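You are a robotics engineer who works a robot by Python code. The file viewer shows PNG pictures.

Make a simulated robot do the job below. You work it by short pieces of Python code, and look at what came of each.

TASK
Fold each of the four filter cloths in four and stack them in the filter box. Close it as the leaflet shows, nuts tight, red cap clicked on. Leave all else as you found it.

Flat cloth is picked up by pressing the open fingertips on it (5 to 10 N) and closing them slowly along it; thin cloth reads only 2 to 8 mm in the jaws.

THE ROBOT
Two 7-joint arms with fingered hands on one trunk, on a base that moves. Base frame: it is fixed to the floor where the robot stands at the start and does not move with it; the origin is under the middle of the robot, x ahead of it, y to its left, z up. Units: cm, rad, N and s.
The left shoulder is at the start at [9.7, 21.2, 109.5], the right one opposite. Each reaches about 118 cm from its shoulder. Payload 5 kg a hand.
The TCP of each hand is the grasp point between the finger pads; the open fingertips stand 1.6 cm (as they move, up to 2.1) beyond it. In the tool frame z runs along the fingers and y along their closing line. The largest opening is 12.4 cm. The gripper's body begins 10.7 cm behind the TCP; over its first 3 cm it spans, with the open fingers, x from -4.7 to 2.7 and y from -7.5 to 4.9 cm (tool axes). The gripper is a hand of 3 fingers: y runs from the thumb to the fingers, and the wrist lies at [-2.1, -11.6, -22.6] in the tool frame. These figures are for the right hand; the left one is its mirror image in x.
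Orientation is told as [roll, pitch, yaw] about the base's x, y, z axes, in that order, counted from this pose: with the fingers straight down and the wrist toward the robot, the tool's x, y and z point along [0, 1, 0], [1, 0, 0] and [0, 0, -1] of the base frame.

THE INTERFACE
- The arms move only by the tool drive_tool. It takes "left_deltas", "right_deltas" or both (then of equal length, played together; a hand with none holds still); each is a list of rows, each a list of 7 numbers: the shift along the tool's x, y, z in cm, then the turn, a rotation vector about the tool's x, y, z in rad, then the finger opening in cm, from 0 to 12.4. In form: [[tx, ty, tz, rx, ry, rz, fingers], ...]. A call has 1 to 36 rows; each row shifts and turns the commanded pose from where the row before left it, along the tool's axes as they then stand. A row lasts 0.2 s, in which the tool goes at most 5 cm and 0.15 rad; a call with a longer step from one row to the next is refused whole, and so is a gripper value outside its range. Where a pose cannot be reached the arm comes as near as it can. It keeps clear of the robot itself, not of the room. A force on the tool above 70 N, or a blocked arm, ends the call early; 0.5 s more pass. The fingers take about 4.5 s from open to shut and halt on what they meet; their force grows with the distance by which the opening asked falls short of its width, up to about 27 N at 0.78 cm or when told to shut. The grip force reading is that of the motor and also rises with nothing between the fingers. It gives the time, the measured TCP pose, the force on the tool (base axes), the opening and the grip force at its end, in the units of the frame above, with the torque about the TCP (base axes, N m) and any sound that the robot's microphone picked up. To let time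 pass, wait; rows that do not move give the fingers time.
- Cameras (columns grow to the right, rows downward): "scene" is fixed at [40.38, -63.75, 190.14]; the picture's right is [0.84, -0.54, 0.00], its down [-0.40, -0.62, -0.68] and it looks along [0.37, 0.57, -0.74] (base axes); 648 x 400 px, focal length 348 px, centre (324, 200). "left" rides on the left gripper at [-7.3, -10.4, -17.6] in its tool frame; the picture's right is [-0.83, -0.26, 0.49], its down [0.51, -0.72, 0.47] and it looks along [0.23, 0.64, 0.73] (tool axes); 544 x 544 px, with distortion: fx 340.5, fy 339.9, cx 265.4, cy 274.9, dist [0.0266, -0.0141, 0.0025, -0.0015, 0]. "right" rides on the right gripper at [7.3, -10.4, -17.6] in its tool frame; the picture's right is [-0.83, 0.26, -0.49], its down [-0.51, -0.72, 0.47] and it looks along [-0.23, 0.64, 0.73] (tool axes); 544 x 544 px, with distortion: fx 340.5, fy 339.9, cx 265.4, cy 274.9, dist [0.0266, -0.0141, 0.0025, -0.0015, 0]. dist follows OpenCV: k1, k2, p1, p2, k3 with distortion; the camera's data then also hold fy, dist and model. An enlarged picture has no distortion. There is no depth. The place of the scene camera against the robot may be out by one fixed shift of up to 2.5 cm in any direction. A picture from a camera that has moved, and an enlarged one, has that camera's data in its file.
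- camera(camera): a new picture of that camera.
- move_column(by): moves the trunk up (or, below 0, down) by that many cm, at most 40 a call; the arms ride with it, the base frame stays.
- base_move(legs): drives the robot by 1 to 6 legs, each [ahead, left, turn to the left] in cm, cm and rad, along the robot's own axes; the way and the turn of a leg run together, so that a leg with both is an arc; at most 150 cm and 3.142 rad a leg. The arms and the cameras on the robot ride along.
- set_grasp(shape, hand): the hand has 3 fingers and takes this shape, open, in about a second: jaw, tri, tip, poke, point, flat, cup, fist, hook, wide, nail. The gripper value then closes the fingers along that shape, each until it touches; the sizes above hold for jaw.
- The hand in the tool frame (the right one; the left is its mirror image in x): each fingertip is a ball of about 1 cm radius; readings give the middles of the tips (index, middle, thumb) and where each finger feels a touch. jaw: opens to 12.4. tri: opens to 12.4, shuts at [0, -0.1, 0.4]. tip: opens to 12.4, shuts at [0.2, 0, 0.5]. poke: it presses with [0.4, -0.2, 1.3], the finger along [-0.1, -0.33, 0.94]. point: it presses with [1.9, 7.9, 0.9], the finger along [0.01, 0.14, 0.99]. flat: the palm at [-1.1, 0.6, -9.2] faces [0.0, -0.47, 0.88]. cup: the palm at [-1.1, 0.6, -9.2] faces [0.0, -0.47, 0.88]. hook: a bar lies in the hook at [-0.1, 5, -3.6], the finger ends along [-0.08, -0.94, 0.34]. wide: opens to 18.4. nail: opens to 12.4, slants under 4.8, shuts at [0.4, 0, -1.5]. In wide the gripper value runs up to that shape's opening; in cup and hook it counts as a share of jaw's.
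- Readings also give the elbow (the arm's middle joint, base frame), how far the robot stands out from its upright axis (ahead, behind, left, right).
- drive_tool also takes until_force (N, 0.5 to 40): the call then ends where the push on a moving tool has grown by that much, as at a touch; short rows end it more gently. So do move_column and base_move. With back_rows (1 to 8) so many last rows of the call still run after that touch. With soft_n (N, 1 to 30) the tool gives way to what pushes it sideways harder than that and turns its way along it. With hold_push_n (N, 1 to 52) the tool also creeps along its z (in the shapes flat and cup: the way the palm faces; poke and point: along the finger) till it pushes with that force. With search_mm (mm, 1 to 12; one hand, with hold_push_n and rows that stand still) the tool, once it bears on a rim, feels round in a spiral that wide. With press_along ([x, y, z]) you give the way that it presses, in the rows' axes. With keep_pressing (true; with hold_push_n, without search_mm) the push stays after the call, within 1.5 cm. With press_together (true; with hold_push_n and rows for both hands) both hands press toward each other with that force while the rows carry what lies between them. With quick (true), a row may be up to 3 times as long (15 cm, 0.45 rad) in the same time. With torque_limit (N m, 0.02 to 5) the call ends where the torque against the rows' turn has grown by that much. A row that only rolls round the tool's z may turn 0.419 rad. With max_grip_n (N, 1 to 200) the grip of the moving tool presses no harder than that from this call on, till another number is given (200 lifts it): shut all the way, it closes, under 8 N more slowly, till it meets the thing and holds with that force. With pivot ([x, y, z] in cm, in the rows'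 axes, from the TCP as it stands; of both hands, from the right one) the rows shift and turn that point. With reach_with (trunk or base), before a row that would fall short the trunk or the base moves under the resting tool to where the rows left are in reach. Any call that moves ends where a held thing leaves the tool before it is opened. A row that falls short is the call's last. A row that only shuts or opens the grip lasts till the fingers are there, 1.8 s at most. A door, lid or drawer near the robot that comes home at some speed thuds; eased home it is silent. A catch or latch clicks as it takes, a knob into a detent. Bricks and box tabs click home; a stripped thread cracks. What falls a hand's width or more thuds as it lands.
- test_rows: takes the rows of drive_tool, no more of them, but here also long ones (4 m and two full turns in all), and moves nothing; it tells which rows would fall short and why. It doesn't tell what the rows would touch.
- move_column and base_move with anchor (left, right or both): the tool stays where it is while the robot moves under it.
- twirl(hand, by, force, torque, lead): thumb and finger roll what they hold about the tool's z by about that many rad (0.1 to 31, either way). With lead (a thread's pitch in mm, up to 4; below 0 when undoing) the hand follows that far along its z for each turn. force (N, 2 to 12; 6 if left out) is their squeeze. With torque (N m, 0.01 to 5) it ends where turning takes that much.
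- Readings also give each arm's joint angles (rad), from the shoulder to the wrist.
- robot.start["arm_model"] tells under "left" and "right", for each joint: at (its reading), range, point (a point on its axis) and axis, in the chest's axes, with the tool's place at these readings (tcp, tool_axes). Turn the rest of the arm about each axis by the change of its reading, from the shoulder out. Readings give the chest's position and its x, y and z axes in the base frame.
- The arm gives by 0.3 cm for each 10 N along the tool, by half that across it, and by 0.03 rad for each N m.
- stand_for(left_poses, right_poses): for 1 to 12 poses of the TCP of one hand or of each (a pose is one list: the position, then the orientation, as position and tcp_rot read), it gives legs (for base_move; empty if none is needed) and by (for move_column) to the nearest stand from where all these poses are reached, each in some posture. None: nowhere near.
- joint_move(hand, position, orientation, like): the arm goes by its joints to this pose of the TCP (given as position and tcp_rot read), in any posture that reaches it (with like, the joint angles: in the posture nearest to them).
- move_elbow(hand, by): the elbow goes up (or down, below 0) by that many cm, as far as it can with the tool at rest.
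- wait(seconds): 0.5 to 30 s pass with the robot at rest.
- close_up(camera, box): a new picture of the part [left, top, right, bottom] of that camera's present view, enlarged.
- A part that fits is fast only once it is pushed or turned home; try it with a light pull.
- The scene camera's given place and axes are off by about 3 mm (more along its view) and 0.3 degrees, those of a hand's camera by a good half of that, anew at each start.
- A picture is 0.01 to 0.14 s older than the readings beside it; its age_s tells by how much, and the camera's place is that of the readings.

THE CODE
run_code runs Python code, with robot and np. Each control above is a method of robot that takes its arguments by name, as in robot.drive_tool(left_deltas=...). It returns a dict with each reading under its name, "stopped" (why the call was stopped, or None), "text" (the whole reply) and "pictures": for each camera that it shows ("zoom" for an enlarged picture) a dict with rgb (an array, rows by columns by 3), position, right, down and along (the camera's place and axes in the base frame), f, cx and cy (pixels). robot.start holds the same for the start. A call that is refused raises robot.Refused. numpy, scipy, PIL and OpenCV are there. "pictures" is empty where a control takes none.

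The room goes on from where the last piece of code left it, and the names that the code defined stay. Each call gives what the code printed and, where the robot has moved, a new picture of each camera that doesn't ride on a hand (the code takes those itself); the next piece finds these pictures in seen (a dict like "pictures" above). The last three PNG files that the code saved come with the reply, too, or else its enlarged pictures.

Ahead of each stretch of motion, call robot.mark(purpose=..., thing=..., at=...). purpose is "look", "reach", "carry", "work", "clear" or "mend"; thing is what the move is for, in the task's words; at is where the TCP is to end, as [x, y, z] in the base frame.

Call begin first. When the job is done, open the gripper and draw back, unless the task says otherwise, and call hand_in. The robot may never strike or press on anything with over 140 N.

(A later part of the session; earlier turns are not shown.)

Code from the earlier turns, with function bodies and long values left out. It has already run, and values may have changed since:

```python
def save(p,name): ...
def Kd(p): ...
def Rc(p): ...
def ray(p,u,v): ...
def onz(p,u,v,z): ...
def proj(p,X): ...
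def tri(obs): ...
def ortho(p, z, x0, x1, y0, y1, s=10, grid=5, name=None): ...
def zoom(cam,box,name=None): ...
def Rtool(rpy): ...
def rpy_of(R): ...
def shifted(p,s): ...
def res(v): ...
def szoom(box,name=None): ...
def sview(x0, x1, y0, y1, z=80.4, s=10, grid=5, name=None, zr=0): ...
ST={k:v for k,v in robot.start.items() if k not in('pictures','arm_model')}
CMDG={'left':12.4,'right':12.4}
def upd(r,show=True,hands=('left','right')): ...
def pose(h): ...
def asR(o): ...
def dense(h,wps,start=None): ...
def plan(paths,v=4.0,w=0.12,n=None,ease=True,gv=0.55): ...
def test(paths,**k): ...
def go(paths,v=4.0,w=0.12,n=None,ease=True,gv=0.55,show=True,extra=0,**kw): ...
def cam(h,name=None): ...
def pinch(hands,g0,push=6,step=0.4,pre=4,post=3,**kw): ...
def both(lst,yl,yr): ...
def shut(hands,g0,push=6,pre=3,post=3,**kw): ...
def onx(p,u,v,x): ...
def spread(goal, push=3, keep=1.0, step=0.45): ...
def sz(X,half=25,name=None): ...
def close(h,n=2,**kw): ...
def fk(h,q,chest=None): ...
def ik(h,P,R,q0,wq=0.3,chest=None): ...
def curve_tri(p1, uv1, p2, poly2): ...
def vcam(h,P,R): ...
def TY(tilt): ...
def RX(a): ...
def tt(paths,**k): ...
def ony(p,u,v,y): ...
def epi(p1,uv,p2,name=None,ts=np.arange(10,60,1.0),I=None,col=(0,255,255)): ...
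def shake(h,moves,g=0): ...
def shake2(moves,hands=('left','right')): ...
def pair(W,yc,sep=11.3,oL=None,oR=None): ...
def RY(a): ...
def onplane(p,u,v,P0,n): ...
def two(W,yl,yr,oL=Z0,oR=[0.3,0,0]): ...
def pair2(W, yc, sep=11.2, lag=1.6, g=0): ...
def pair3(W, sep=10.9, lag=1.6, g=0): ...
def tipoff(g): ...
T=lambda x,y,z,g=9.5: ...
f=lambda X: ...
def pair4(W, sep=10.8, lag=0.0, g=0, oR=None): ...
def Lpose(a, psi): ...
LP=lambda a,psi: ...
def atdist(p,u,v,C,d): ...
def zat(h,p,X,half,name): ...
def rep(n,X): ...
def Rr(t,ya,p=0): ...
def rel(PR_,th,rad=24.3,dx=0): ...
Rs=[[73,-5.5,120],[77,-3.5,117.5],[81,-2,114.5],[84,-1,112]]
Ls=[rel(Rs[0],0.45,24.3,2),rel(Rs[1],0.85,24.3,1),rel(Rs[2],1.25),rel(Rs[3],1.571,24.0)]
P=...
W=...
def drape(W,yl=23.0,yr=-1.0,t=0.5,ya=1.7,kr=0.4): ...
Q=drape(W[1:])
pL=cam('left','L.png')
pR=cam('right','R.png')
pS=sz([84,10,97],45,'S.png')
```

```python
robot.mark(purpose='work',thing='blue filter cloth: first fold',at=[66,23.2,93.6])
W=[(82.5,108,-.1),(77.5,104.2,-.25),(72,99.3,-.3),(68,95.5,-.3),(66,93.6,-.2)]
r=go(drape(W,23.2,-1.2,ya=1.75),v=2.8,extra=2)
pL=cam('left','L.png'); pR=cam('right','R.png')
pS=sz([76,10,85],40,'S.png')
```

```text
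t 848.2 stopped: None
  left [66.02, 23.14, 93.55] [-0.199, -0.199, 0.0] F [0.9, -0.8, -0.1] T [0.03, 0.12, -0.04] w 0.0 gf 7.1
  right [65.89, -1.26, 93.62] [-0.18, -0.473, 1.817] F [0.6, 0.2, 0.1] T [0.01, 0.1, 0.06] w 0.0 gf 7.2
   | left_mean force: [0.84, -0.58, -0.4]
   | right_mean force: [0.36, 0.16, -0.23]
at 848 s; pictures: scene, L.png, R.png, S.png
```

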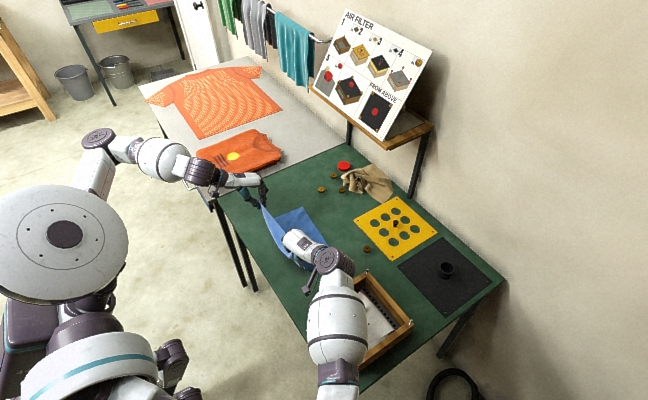

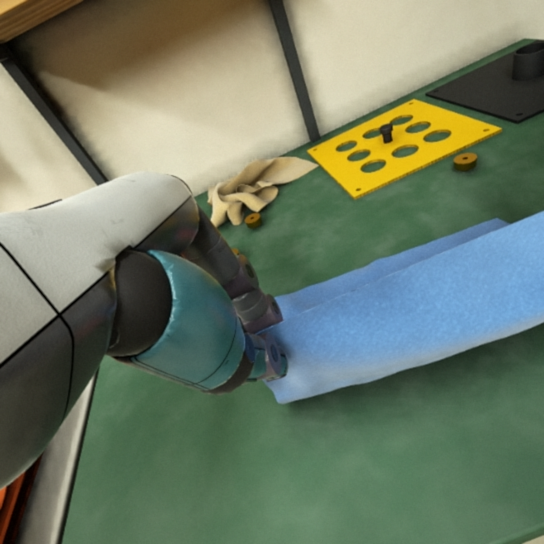

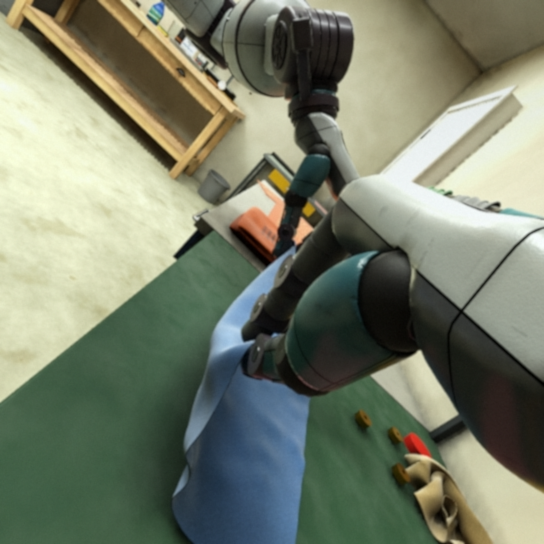

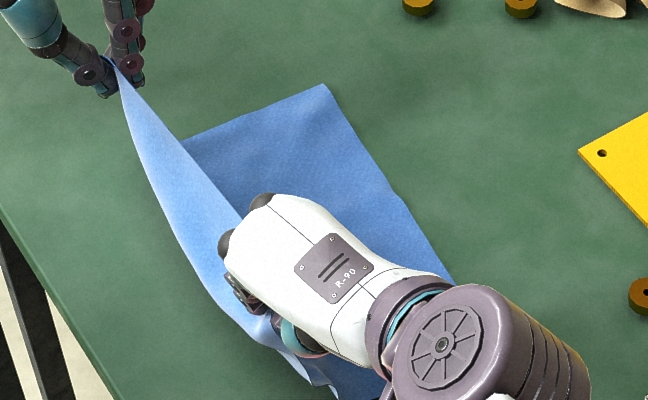

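```python
zA=zoom('left',[440,170,544,274],'L.png')
print('C',onz(pS,324,84,80.5),'side',onz(pS,184,141,80.5),'tail',onz(pS,452,281,80.5),'A',onz(pL,497,219,80.5))
s1=sz(pose('left')[0],9,'S.png')
s2=zoom('right',[150,300,390,540],'R.png')
```

```text
C [83.62 23.75 80.5 ] side [70.96 24.56 80.5 ] tail [81.68  1.31 80.5 ] A [81.11 -3.71 80.5 ]
at 848 s; pictures: L.png, S.png, R.png
```

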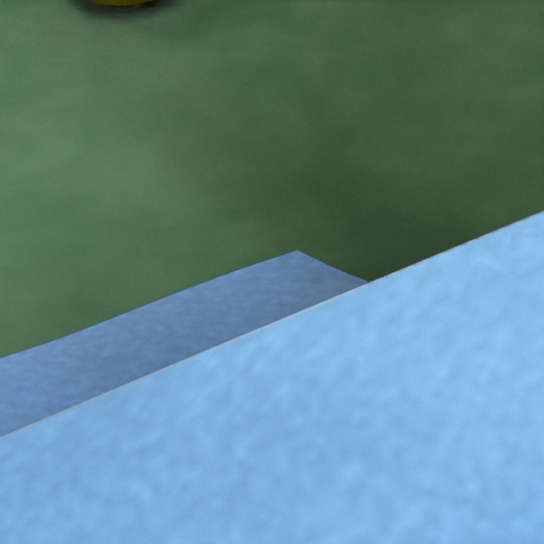

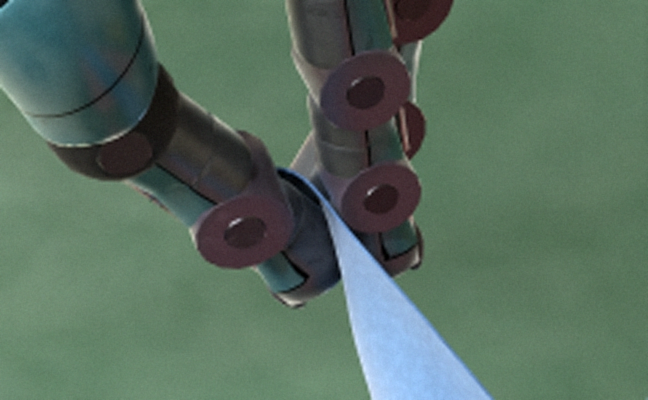

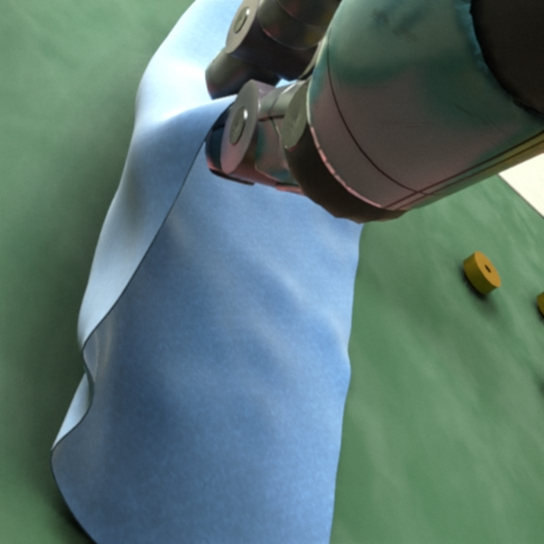

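```python
LW=[(70,23.0,93.3,0.05),(75,22.7,91.8,.3),(79,22.4,88.5,.5),(81.1,22.25,85.2,.65),(81.6,22.2,83.4,.7)]
RW=[(68,-1.3,93.1,0.0,.5),(72.9,-1.5,91.5,.1,.55),(76.8,-1.7,88.3,.2,.6),(79,-1.8,85.2,.25,.65),(79.5,-1.85,83.4,.25,.7)]
P={'left':[([x,y,z],RY(p)@Rtool([-0.2,0,-0.05]),0) for x,y,z,p in LW],'right':[([x,y,z],Rr(t,1.65,p),0) for x,y,z,p,t in RW]}
robot.mark(purpose='work',thing='blue filter cloth: first fold',at=[81.6,22.2,83.4])
if tt(P,v=2.2): r=go(P,v=2.2,extra=2)
pL=cam('left','L.png'); pR=cam('right','R.png')
pS=sz([76,10,82],36,'S.png')
```

```text
11 every row is in reach
t 851.5 stopped: None
  left [81.64, 22.27, 83.46] [-0.25, 0.695, -0.068] F [1.1, -0.4, 0.2] T [0.02, 0.19, -0.09] w 0.0 gf 7.5
  right [79.65, -1.96, 83.92] [0.222, -0.643, 1.485] F [-0.7, 1.0, 9.4] T [-1.61, -0.39, -0.09] w 0.0 gf 6.6
   | left_mean force: [1.0, -0.43, 0.15]
   | right_mean force: [-0.76, 1.03, 9.47]
at 852 s; pictures: scene, L.png, R.png, S.png
```

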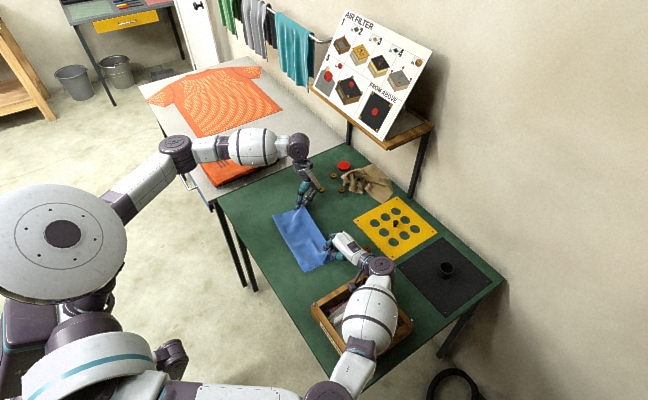

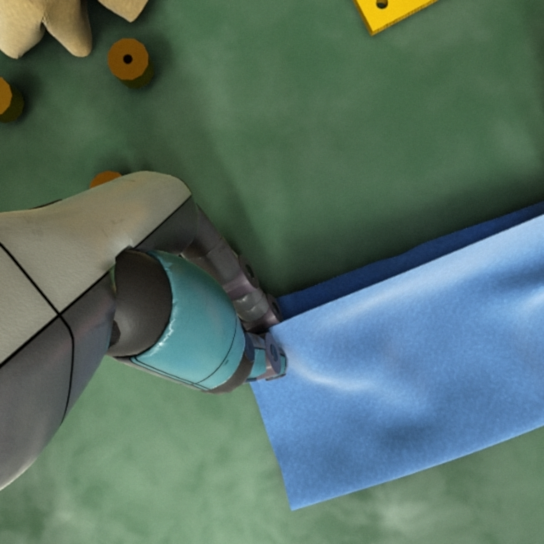

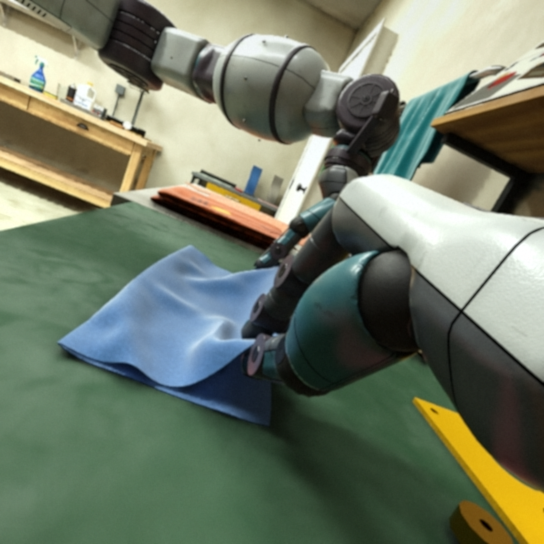

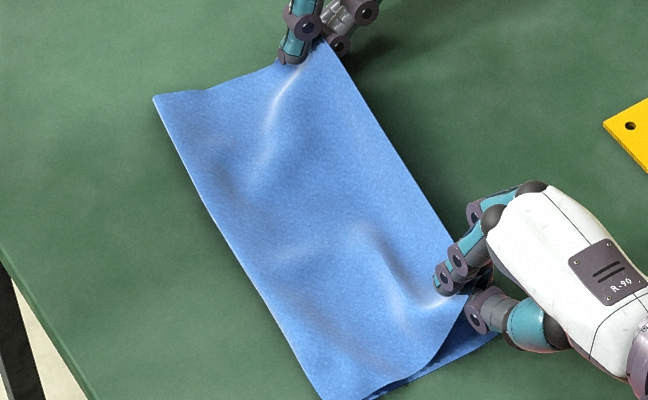

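```python
robot.mark(purpose='mend',thing='right wrist off the box rim',at=[79.5,-1.9,83.6])
P={'right':[([79.5,-1.9,83.6],Rr(0.42,1.65,0.25),0)]}
r=go(P,extra=2)
pL=cam('left'); pR=cam('right','R.png')
pS=sz([76,10,82],30,'S.png')
sview(55,95,-45,30,z=80.6,s=10,name='L.png')
```

```text
t 852.9 stopped: None
  right [79.4, -1.74, 83.12] [0.264, -0.483, 1.539] F [0.6, 0.3, -0.2] T [0.02, 0.1, 0.03] w 0.0 gf 6.4
   | left_mean force: [1.22, -0.55, 0.15]
   | right_mean force: [0.56, -0.04, -0.39]
at 853 s; pictures: scene, R.png, S.png, L.png
```

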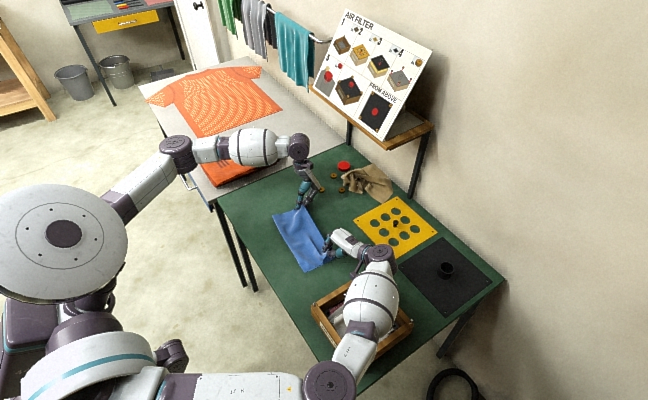

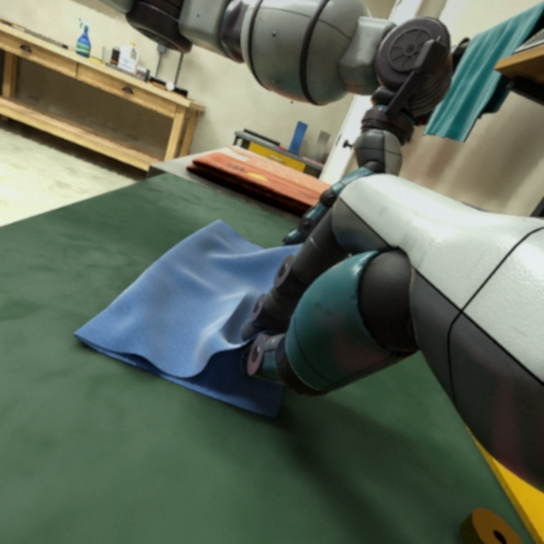

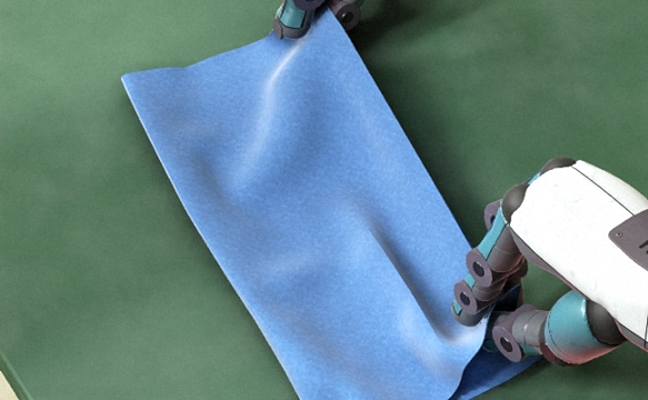

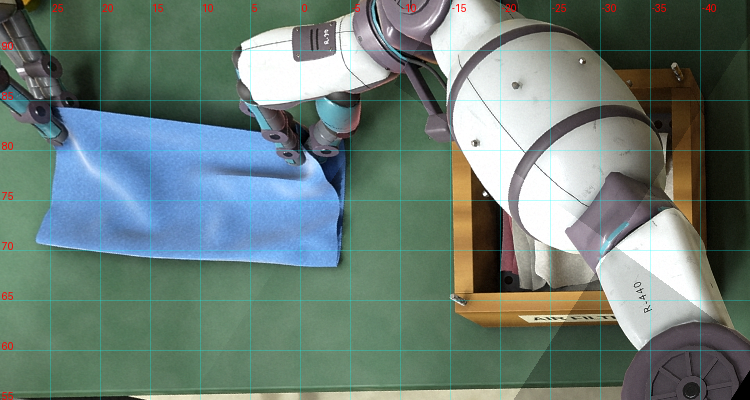

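```python
PL,RL=pose('left');PR,RR=pose('right')
robot.mark(purpose='clear',thing='blue filter cloth',at=[80,16,95])
P={'left':[(PL,RL,1.3),(PL+[2.5,0.3,1.2],RL,1.8),(PL+[3,0,6],RY(0.45)@Rtool([-0.2,0,0]),2.4),([78,17,96],RY(0.1)@Rtool([-0.1,0,0]),3.0)],
   'right':[(PR+[0,0,0.2],RR,1.3),(PR+[0.8,-2.2,1.6],RR,1.8),(PR+[1.5,-3.5,7],Rr(0.42,1.5,0.2),2.4),([81,-9,97],Rr(0.5,1.1,0.1),3.0)]}
if tt(P,v=2.5): r=go(P,v=2.5,extra=1)
pL=cam('left','L.png'); pR=cam('right','R.png')
sview(60,90,-12,32,z=80.8,s=18,name='S.png')
```

```text
12 every row is in reach
t 856.7 stopped: None
  left [77.93, 16.97, 96.04] [-0.099, 0.1, 0.0] F [0.8, 0.0, 0.1] T [0.02, 0.14, -0.04] w 2.77 gf 0.1
  right [80.99, -9.06, 97.06] [0.335, -0.393, 1.004] F [0.5, -0.4, -0.2] T [0.04, 0.09, 0.04] w 3.0 gf 0.0
at 857 s; pictures: scene, L.png, R.png, S.png
```

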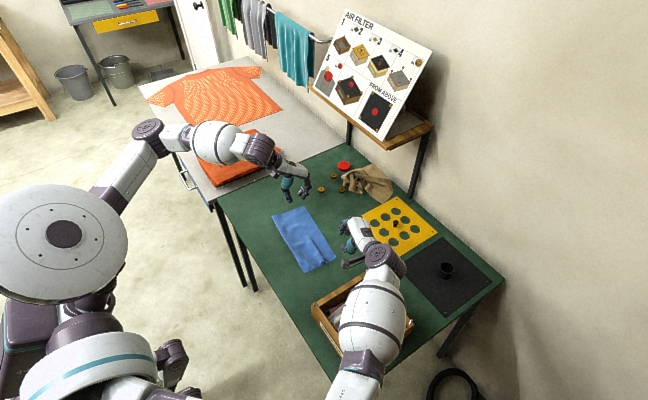

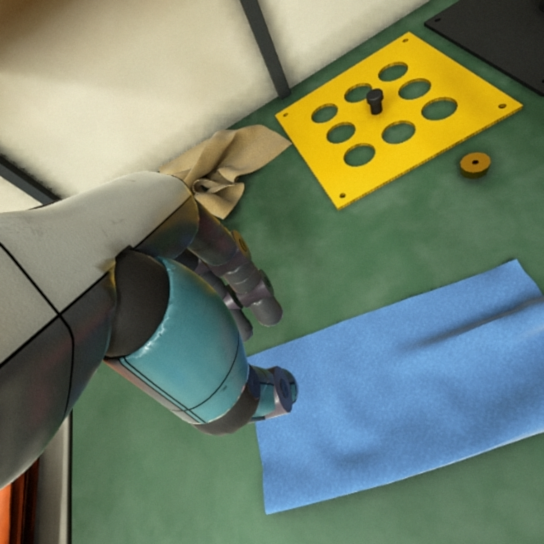

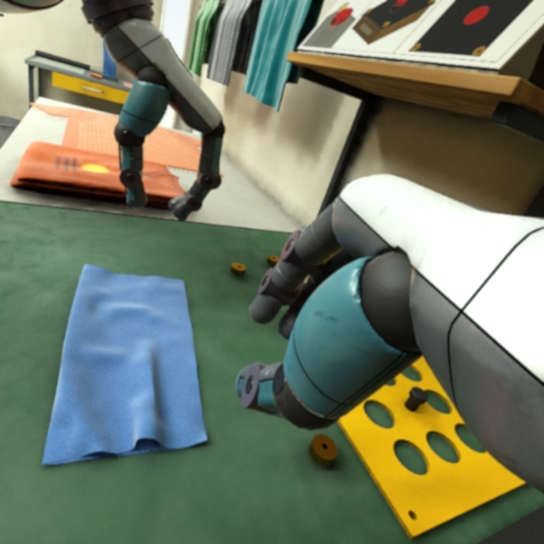

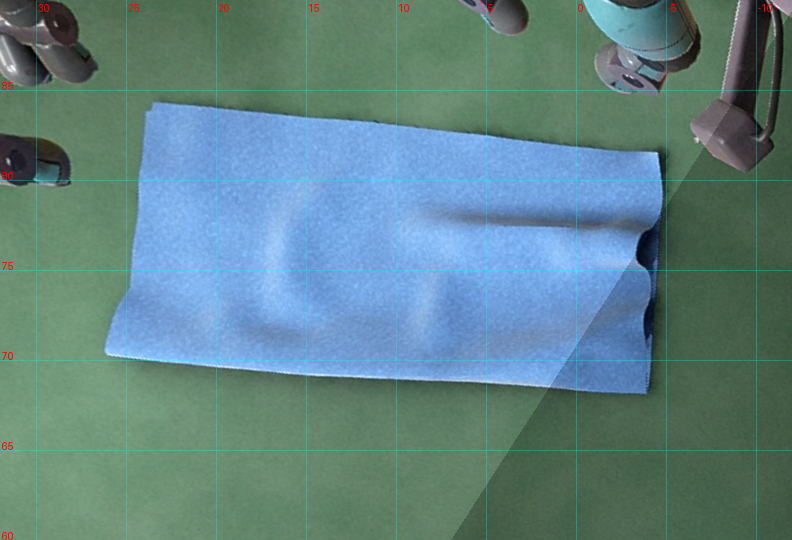

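```python
zR=zoom('right',[30,350,220,540],'R.png')
pS=sz([74,-2,81],14,'S.png')
```

```text
at 857 s; pictures: R.png, S.png
```

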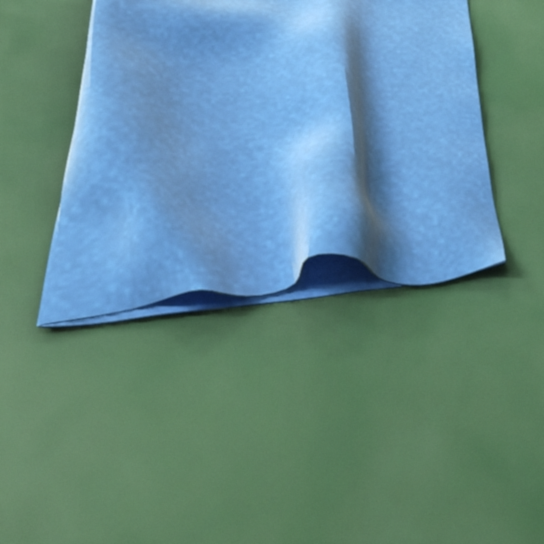

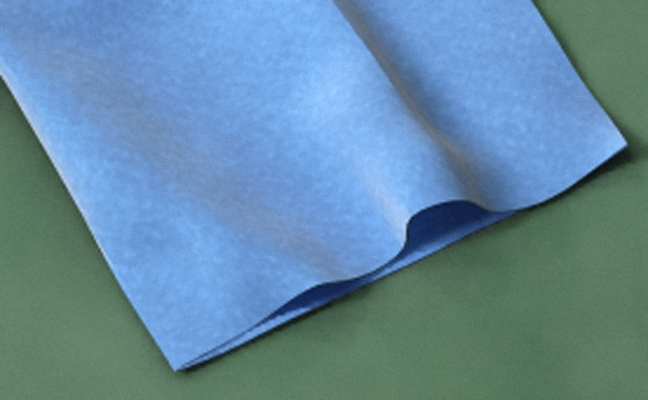

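```python
K=tri([(zR,37,326),(pS,175,372)]); Qc=tri([(zR,506,262),(pS,627,147)]); print(K,Qc, onz(zR,37,326,80.5), onz(pS,175,372,80.5), onz(zR,88,60,80.6))
G=np.array([70.1,-1.9,82.5])
oP=RY(-0.06)@Rtool([0,0,-0.05])
robot.mark(purpose='reach',thing='blue filter cloth crease',at=[70.1,-1.9,81.8])
P={'left':[([72,3,91],RY(0)@Rtool([-0.05,0,0]),4.3),(G+[0,0,3],oP,4.6),(G,oP,4.6)],
   'right':[([82.5,-11,96],[0.6,0,0.6],3),([83,-11.5,94.5],[0.85,0,0.42],3),([83,-11.5,94],[0.9,0,0.39],3)]}
if tt(P,v=3): r=go(P,v=3,extra=1)
pL=cam('left'); pR=cam('right')
zR=zat('right',pR,[71,-2,81],80,'R.png'); zL=zat('left',pL,[71,-2,81],80,'L.png')
pS=sz([72,-2,81],14,'S.png'); print(ST['left_fingertips'])
```

```text
(array([68.41, -3.41, 80.1 ]), [0.22, 0.22]) (array([80.89, -5.56, 82.69]), [0.17, 0.17]) [68.48 -3.41 80.5 ] [68.22 -3.87 80.5 ] [69.01  6.34 80.6 ]
11 every row is in reach
t 860.0 stopped: None
  left [70.0, -1.83, 82.52] [0.003, -0.056, -0.05] F [1.2, -0.3, 0.2] T [0.07, 0.2, -0.01] w 4.41 gf 0.1
  right [83.07, -11.49, 93.97] [0.901, 0.004, 0.391] F [1.1, -0.9, -0.5] T [0.12, 0.12, 0.15] w 3.0 gf 0.0
[[-0.88, 3.14, 0.51], [1.55, 3.32, 0.56], [0.04, -3.43, 0.47]]
at 860 s; pictures: scene, R.png, L.png, S.png
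```

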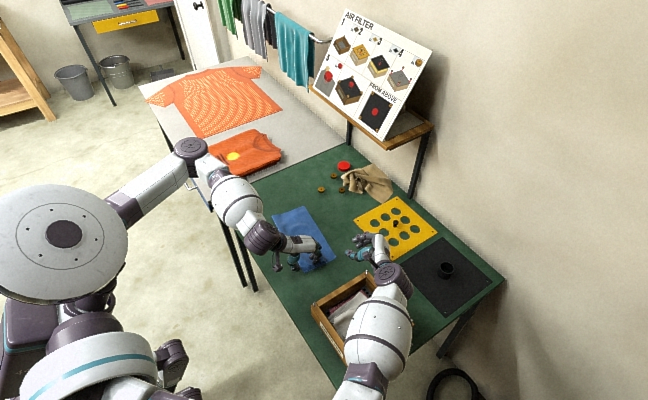

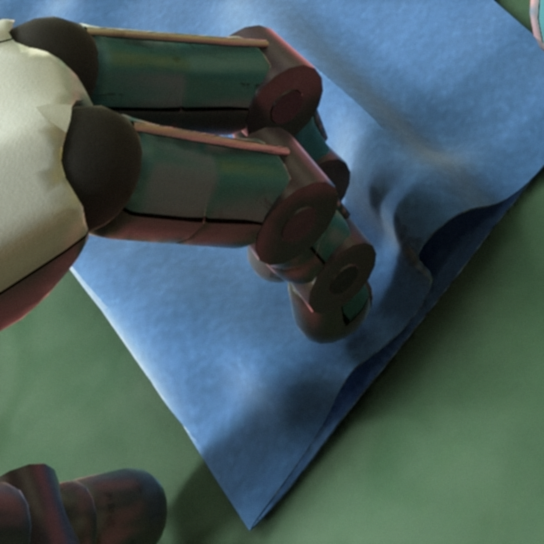

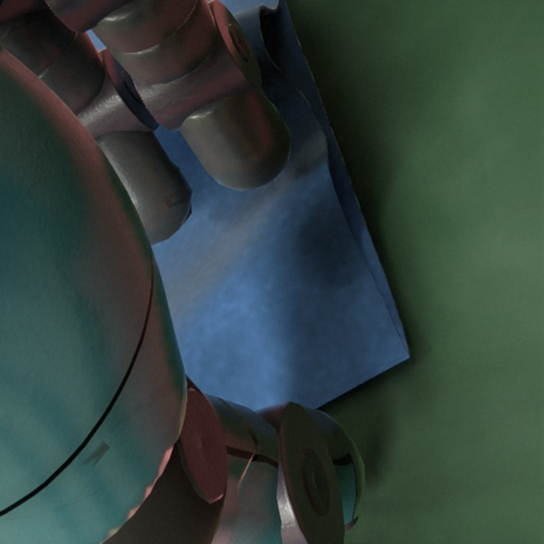

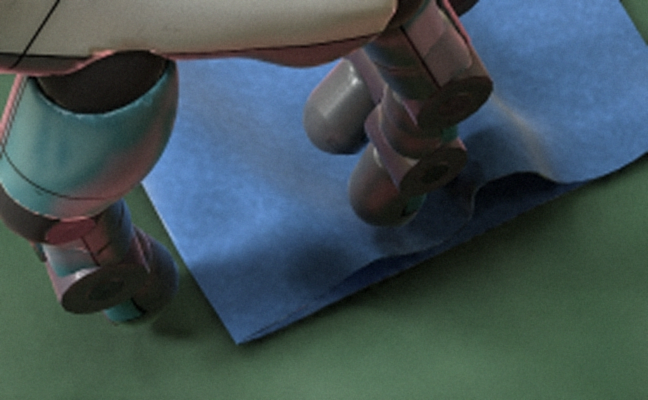

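```python
print(onz(zL,409,357,80.5), tri([(zL,409,357),(zR,251,529)]))
robot.mark(purpose='work',thing='blue filter cloth crease: pinch',at=[71.6,-1.9,81.9])
r=go({'left':[([70.0,-1.8,82.0],oP,4.6)]},v=0.5,show=False)
def gather(h,g0,g1,keep=-1,push=5,dp=0.0,step=0.35,pre=3):
    n=int(np.ceil((g0-g1)/step)); d=(g0-g1)/n
    rows=[[0,0,0,0,0,0,g0]]*pre+[[0,float(-keep*d/2),0,float(dp/n),0,0,float(g0-d*(i+1))] for i in range(n)]+[[0,0,0,0,0,0,g1]]*2
    r=robot.drive_tool(**{h+'_deltas':rows},hold_push_n=push,max_grip_n=7); CMDG[h]=g1; upd(r,hands=(h,)); print(r[h+'_fingertips'], r.get(h+'_touch')); return r
r=gather('left',4.6,1.9,keep=-1,push=5,dp=-0.035)
pL=cam('left'); pR=cam('right')
zR=zat('right',pR,[71,-2,81],80,'R.png'); zL=zat('left',pL,[71,-2,81],80,'L.png')
pS=sz([72,-2,81],14,'S.png'); print(r['text'][:900])
```

```text
[68.28 -3.69 80.5 ] (array([68.51, -3.51, 80.2 ]), [0.11, 0.11])
t 863.8 stopped: None
  left [71.34, -1.9, 81.72] [0.007, -0.092, -0.052] F [-0.1, -0.1, 2.7] T [0.02, 0.19, -0.02] w 1.79 gf 3.3
   | left_mean force: [0.03, -0.25, 2.8]
   | left_touch: [-, -, [-0.62, -1.79, 1.46]]
   | right_mean force: [0.89, -0.78, -0.41]
[[-0.9, 1.41, 0.42], [1.52, 1.73, 0.41], [-0.14, -1.57, 0.21]] [None, None, [-0.62, -1.79, 1.46]]
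time: 863.8
left_position: [71.34, -1.9, 81.72]
left_tcp_rot: [0.007, -0.092, -0.052]
left_force: [-0.1, -0.1, 2.7]
left_mean force: [0.03, -0.25, 2.8]
left_wrist_torque: [0.02, 0.19, -0.02]
left_grip_width: 1.79
left_grasp_force: 3.3
left_shape: jaw
left_fingertips: [[-0.9, 1.41, 0.42], [1.52, 1.73, 0.41], [-0.14, -1.57, 0.21]]
left_touch: [-, -, [-0.62, -1.79, 1.46]]
left_joint angles: [2.138, 0.583, -1.644, 2.087, 0.737, -1.449, 1.527]
left_elbow: [51.6, 44.51, 106.49]
right_position: [83.04, -11.49, 93.99]
right_tcp_rot: [0.899, 0.004, 0.391]
right_force: [1.0, -0.8, -0.4]
right_mean force: [0.89, -0.78, -0.41]
right_wrist_torque: [0.08, 0.12, 0.13]
right_grip_width: 3.0
right_grasp_force: 0.1
right_shape: jaw
right_fingertips: [[0.9, 2.38, 0.5], [-1.56, 2.43, 0.52], [-0.03, -2.53, 0.28]]
right_joint angles: [-0.782, 2.251, 1.271, 1.545, 2.581, -0.635, 0.026]
right_elbow: [42.3, -56.
at 864 s; pictures: scene, R.png, L.png, S.png
```

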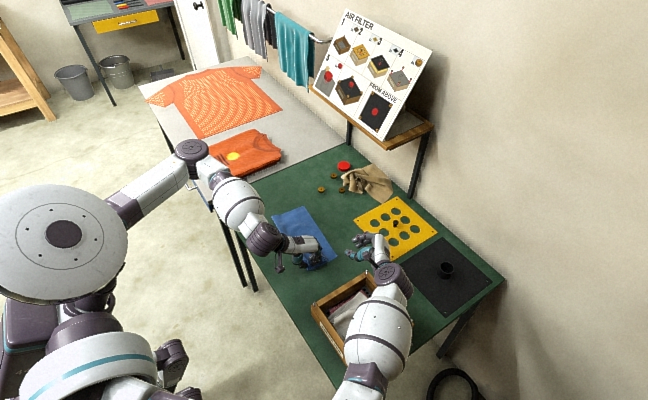

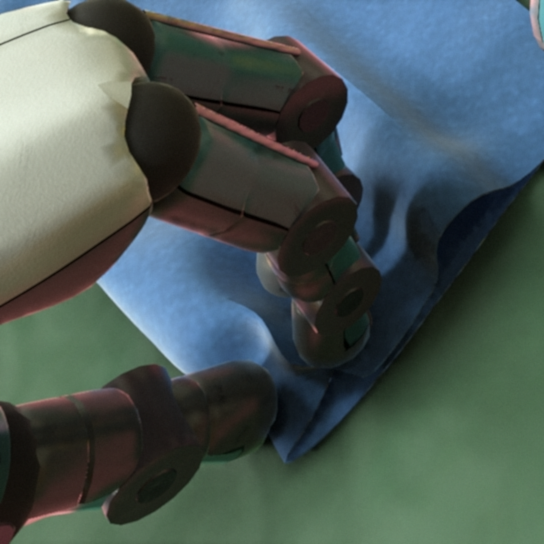

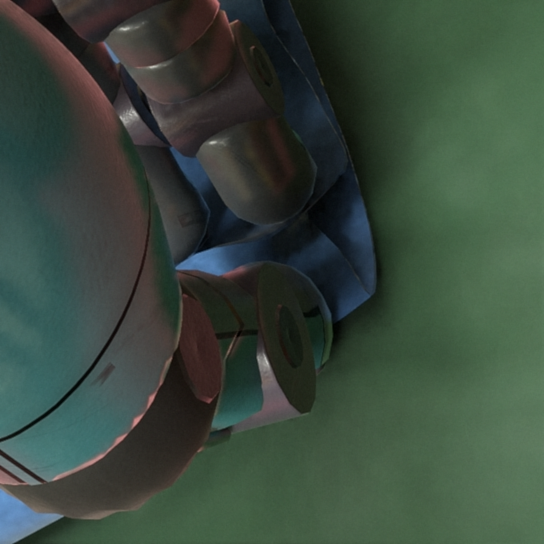

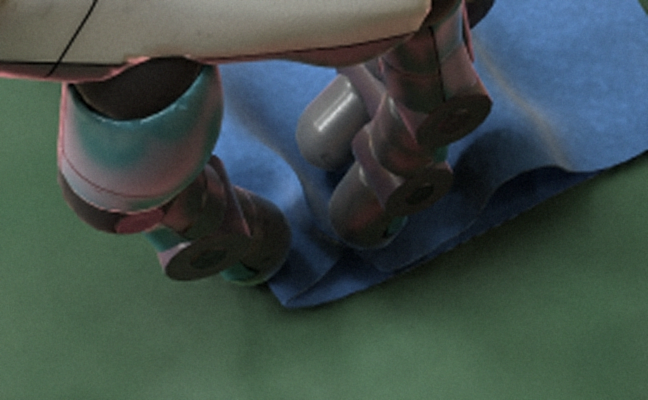

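```python
zR=zat('right',pR,[71,-3,81],45,'R.png'); zL=zat('left',pL,[71,-3,81],45,'L.png')
pS=sz([73,-3,81],9,'S.png')
sview(62,86,-10,14,z=80.6,s=26,name='V.png')
```

```text
at 864 s; pictures: L.png, S.png, V.png
```

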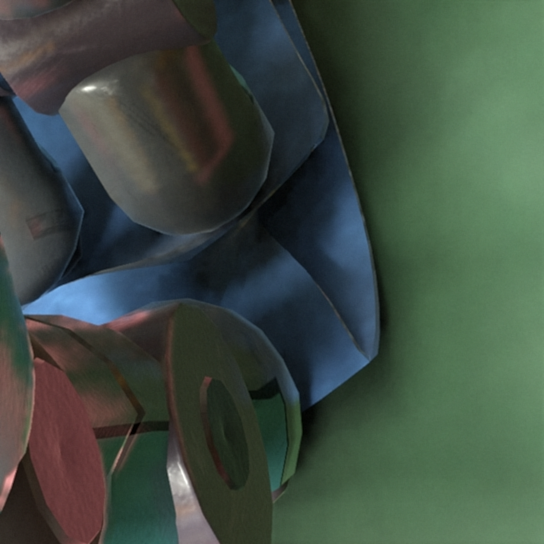

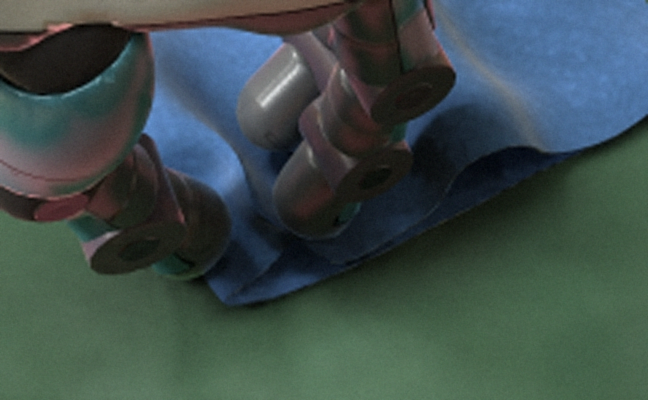

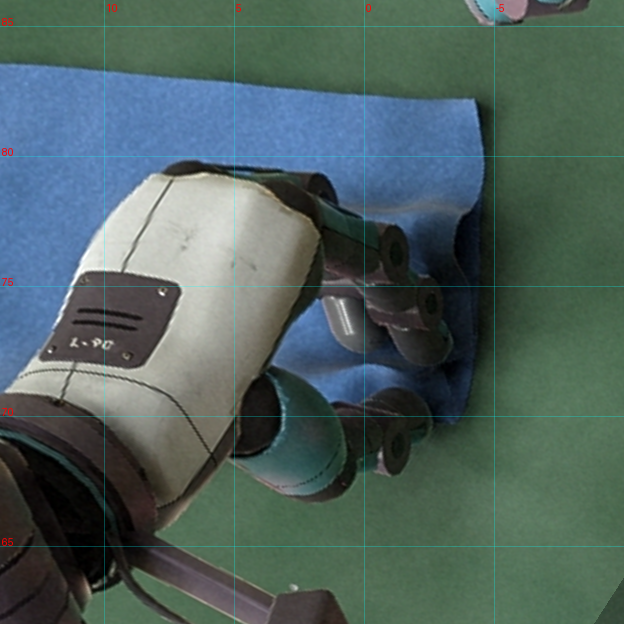

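```python
zR=zat('right',pR,[71.5,-3,81],35,'R.png')
pS=sz([71.5,-3,81],5,'S.png')
```

```text
at 864 s; pictures: R.png, S.png
```

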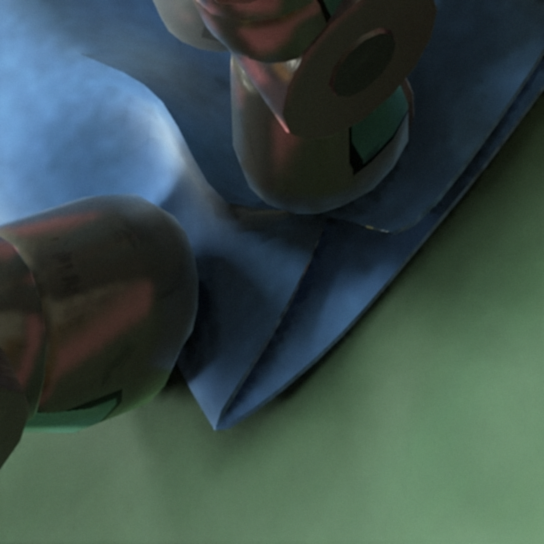

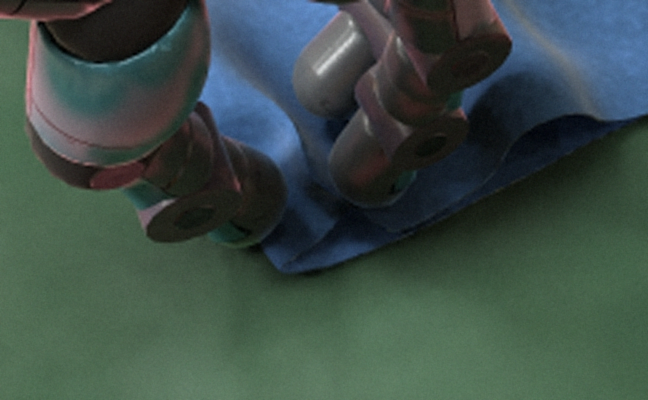

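```python
polyR=[(60,55),(110,65),(150,95),(180,140),(205,190),(235,212),(280,212),(325,222)]
for uv in [(25,305),(90,275),(170,258),(220,238),(255,210)]: print('L',uv,curve_tri(zL,uv,zR,polyR))
for uv in [(230,55),(270,100),(297,135),(305,175),(325,215)]: print('S',uv,curve_tri(pS,uv,zR,polyR))
print('corner',tri([(zL,371,361),(zR,218,430)]))
PL,RL=pose('left'); print([ (PL+RL@np.array(t)).round(2) for t in ST['left_fingertips']])
```

```text
L (25, 305) (array([71.9, -0.5, 81.7]), 0.0, array([145.,  91.]))
L (90, 275) (array([71.8, -1.3, 81.6]), 0.0, array([180., 140.]))
L (170, 258) (array([71.7, -2.1, 81.3]), 0.0, array([222., 203.]))
L (220, 238) (array([72. , -2.5, 80.8]), 0.0, array([286., 213.]))
L (255, 210) (array([72.2, -2.9, 80.6]), 0.02, array([325., 222.]))
S (230, 55) (array([71.4,  1.3, 81.3]), 0.14, array([60., 55.]))
S (270, 100) (array([71.7,  0.1, 81.1]), 0.01, array([138.,  86.]))
S (297, 135) (array([71.7, -1.1, 81.3]), 0.0, array([184., 148.]))
S (305, 175) (array([71.5, -1.7, 80.6]), 0.0, array([234., 211.]))
S (325, 215) (array([71.9, -1.9, 79. ]), 0.11, array([325., 222.]))
corner (array([70.  , -3.35, 80.44]), [0.1, 0.1])
[array([72.73, -2.87, 81.43]), array([73.18, -0.47, 81.48]), array([69.79, -1.96, 81.37])]
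at 864 s; pictures: none, as the robot has not moved
```

```python
rows=[[0,0.2,0,0,0,0,1.5],[0,0.15,0,0,0,0,1.2],[0,0.1,0,0,0,0,0],[0,0,0,0,0,0,0],[0,0,0,0,0,0,0]]
r=robot.drive_tool(left_deltas=rows,max_grip_n=7); CMDG['left']=0; upd(r,hands=('left',)); print(r['left_fingertips'],r.get('left_touch'))
pL=cam('left'); pR=cam('right')
zR=zat('right',pR,[72,-3,81],45,'R.png'); zL=zat('left',pL,[72,-3,81],45,'L.png')
pS=sz([73,-3,81],9,'S.png')
```

```text
t 865.3 stopped: None
  left [71.86, -1.89, 81.69] [0.007, -0.092, -0.052] F [0.8, -0.2, 1.0] T [0.03, 0.2, -0.02] w 1.1 gf 6.9
   | left_mean force: [0.8, -0.22, 0.64]
   | left_touch: [-, -, [-0.42, -1.4, 1.51]]
   | right_mean force: [0.9, -0.72, -0.4]
[[-0.9, 0.94, 0.3], [1.49, 1.25, 0.39], [-0.08, -1.02, 0.2]] [None, None, [-0.42, -1.4, 1.51]]
at 865 s; pictures: scene, R.png, L.png, S.png
```

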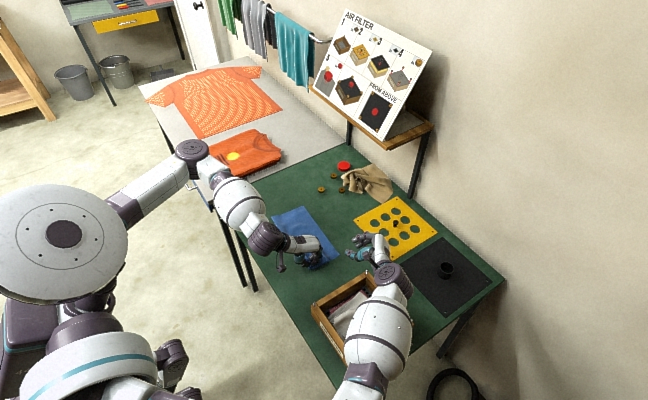

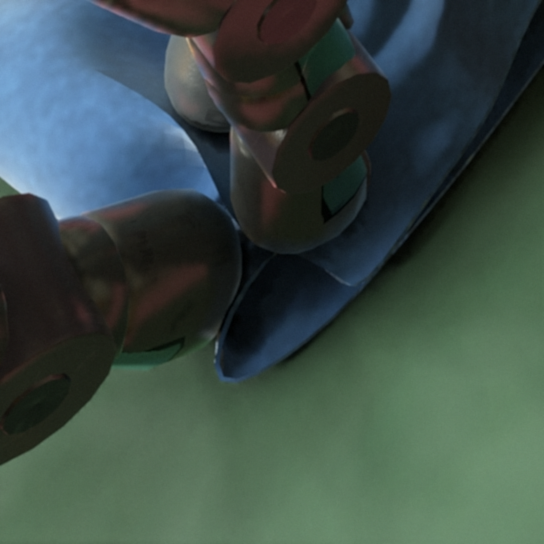

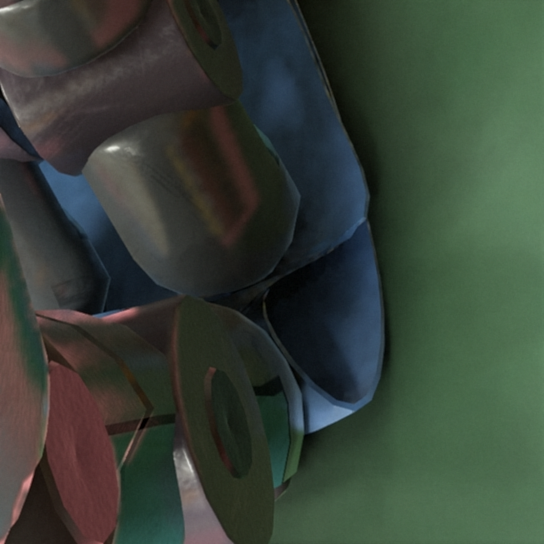

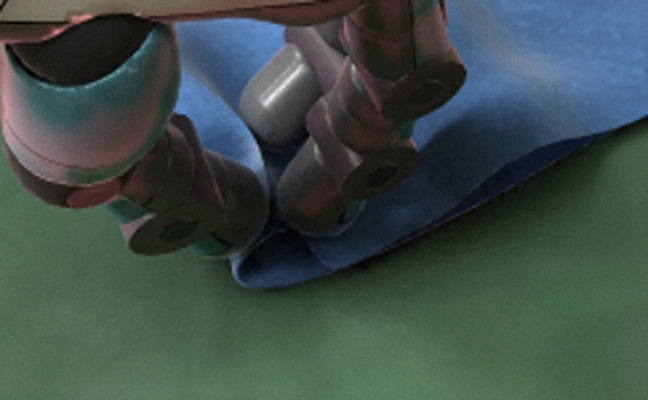

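```python
PL,RL=pose('left')
r=go({'left':[(PL+[0,0,0.5],RL,0)]},v=0.3,extra=3,show=False)
r=go({'left':[(PL+[0.6,0.2,3.2],RL,0)]},v=0.8,extra=2); print(r['left_fingertips'])
pL=cam('left'); pR=cam('right')
zR=zat('right',pR,[74,-3,82],90,'R.png'); zL=zat('left',pL,[73,-3,82],70,'L.png')
pS=sz([75,-3,82],13,'S.png')
```

```text
t 868.2 stopped: None
  left [72.4, -1.69, 84.88] [0.007, -0.093, -0.054] F [0.9, 0.0, -0.1] T [0.0, 0.13, -0.04] w 0.72 gf 7.5
   | left_mean force: [0.86, -0.24, -0.1]
   | right_mean force: [1.02, -0.66, -0.35]
[[-0.9, 0.91, 0.38], [1.56, 1.13, 0.44], [-0.08, -1.02, 0.2]]
at 868 s; pictures: scene, R.png, L.png, S.png
```

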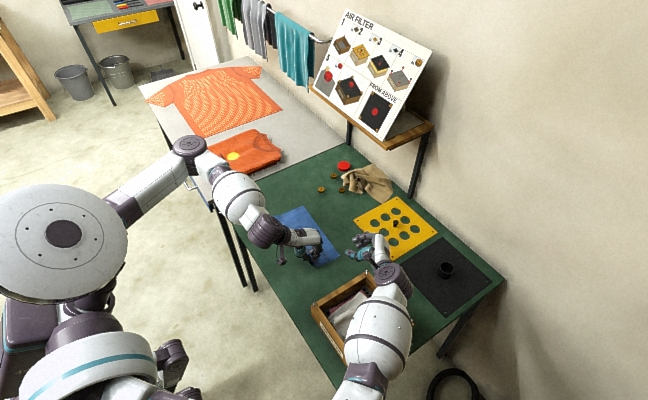

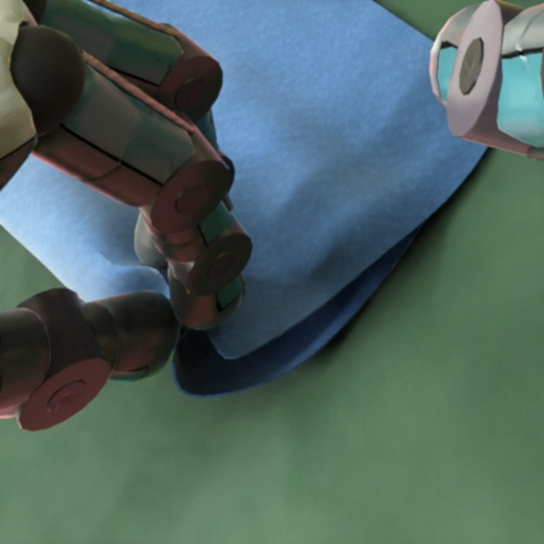

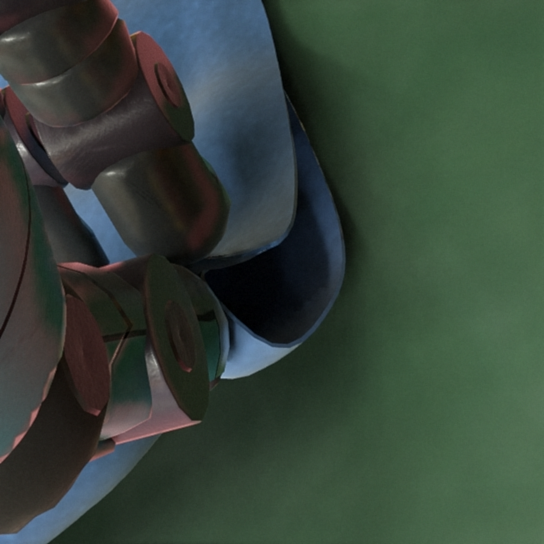

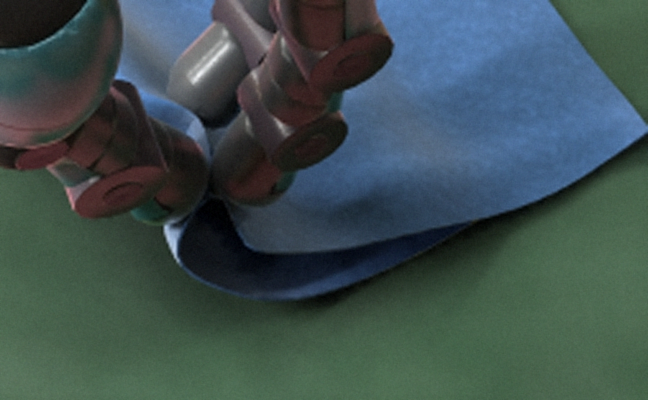

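```python
robot.mark(purpose='work',thing='blue filter cloth: raise the folded end',at=[78.8,1.3,90.8])
P={'left':[([74.8,-0.7,88.0],[-0.15,-0.05,0.05],0),([78.6,1.3,90.8],[-0.45,0,0.15],0)],
   'right':[([83.5,-12,94],[0.9,0,0.39],3),([84,-12.5,93],[0.95,0,0.35],3)]}
if tt(P,v=1.3,w=0.07): r=go(P,v=1.3,w=0.07,extra=2)
pL=cam('left'); pR=cam('right')
zR=zat('right',pR,[78,-2,85],110,'R.png'); zL=zat('left',pL,[78,-2,85],80,'L.png')
pS=sz([78,-1,85],15,'S.png')
```

```text
10 every row is in reach
t 870.7 stopped: None
  left [78.61, 1.23, 90.87] [-0.454, -0.003, 0.146] F [0.9, -0.4, -0.4] T [0.06, 0.11, -0.03] w 0.72 gf 6.9
  right [83.97, -12.53, 93.02] [0.95, 0.004, 0.351] F [0.7, -0.7, -0.7] T [0.13, 0.07, 0.09] w 3.0 gf 0.0
   | left_mean force: [1.06, -0.41, 0.02]
   | right_mean force: [0.67, -0.68, -0.71]
at 871 s; pictures: scene, R.png, L.png, S.png
```

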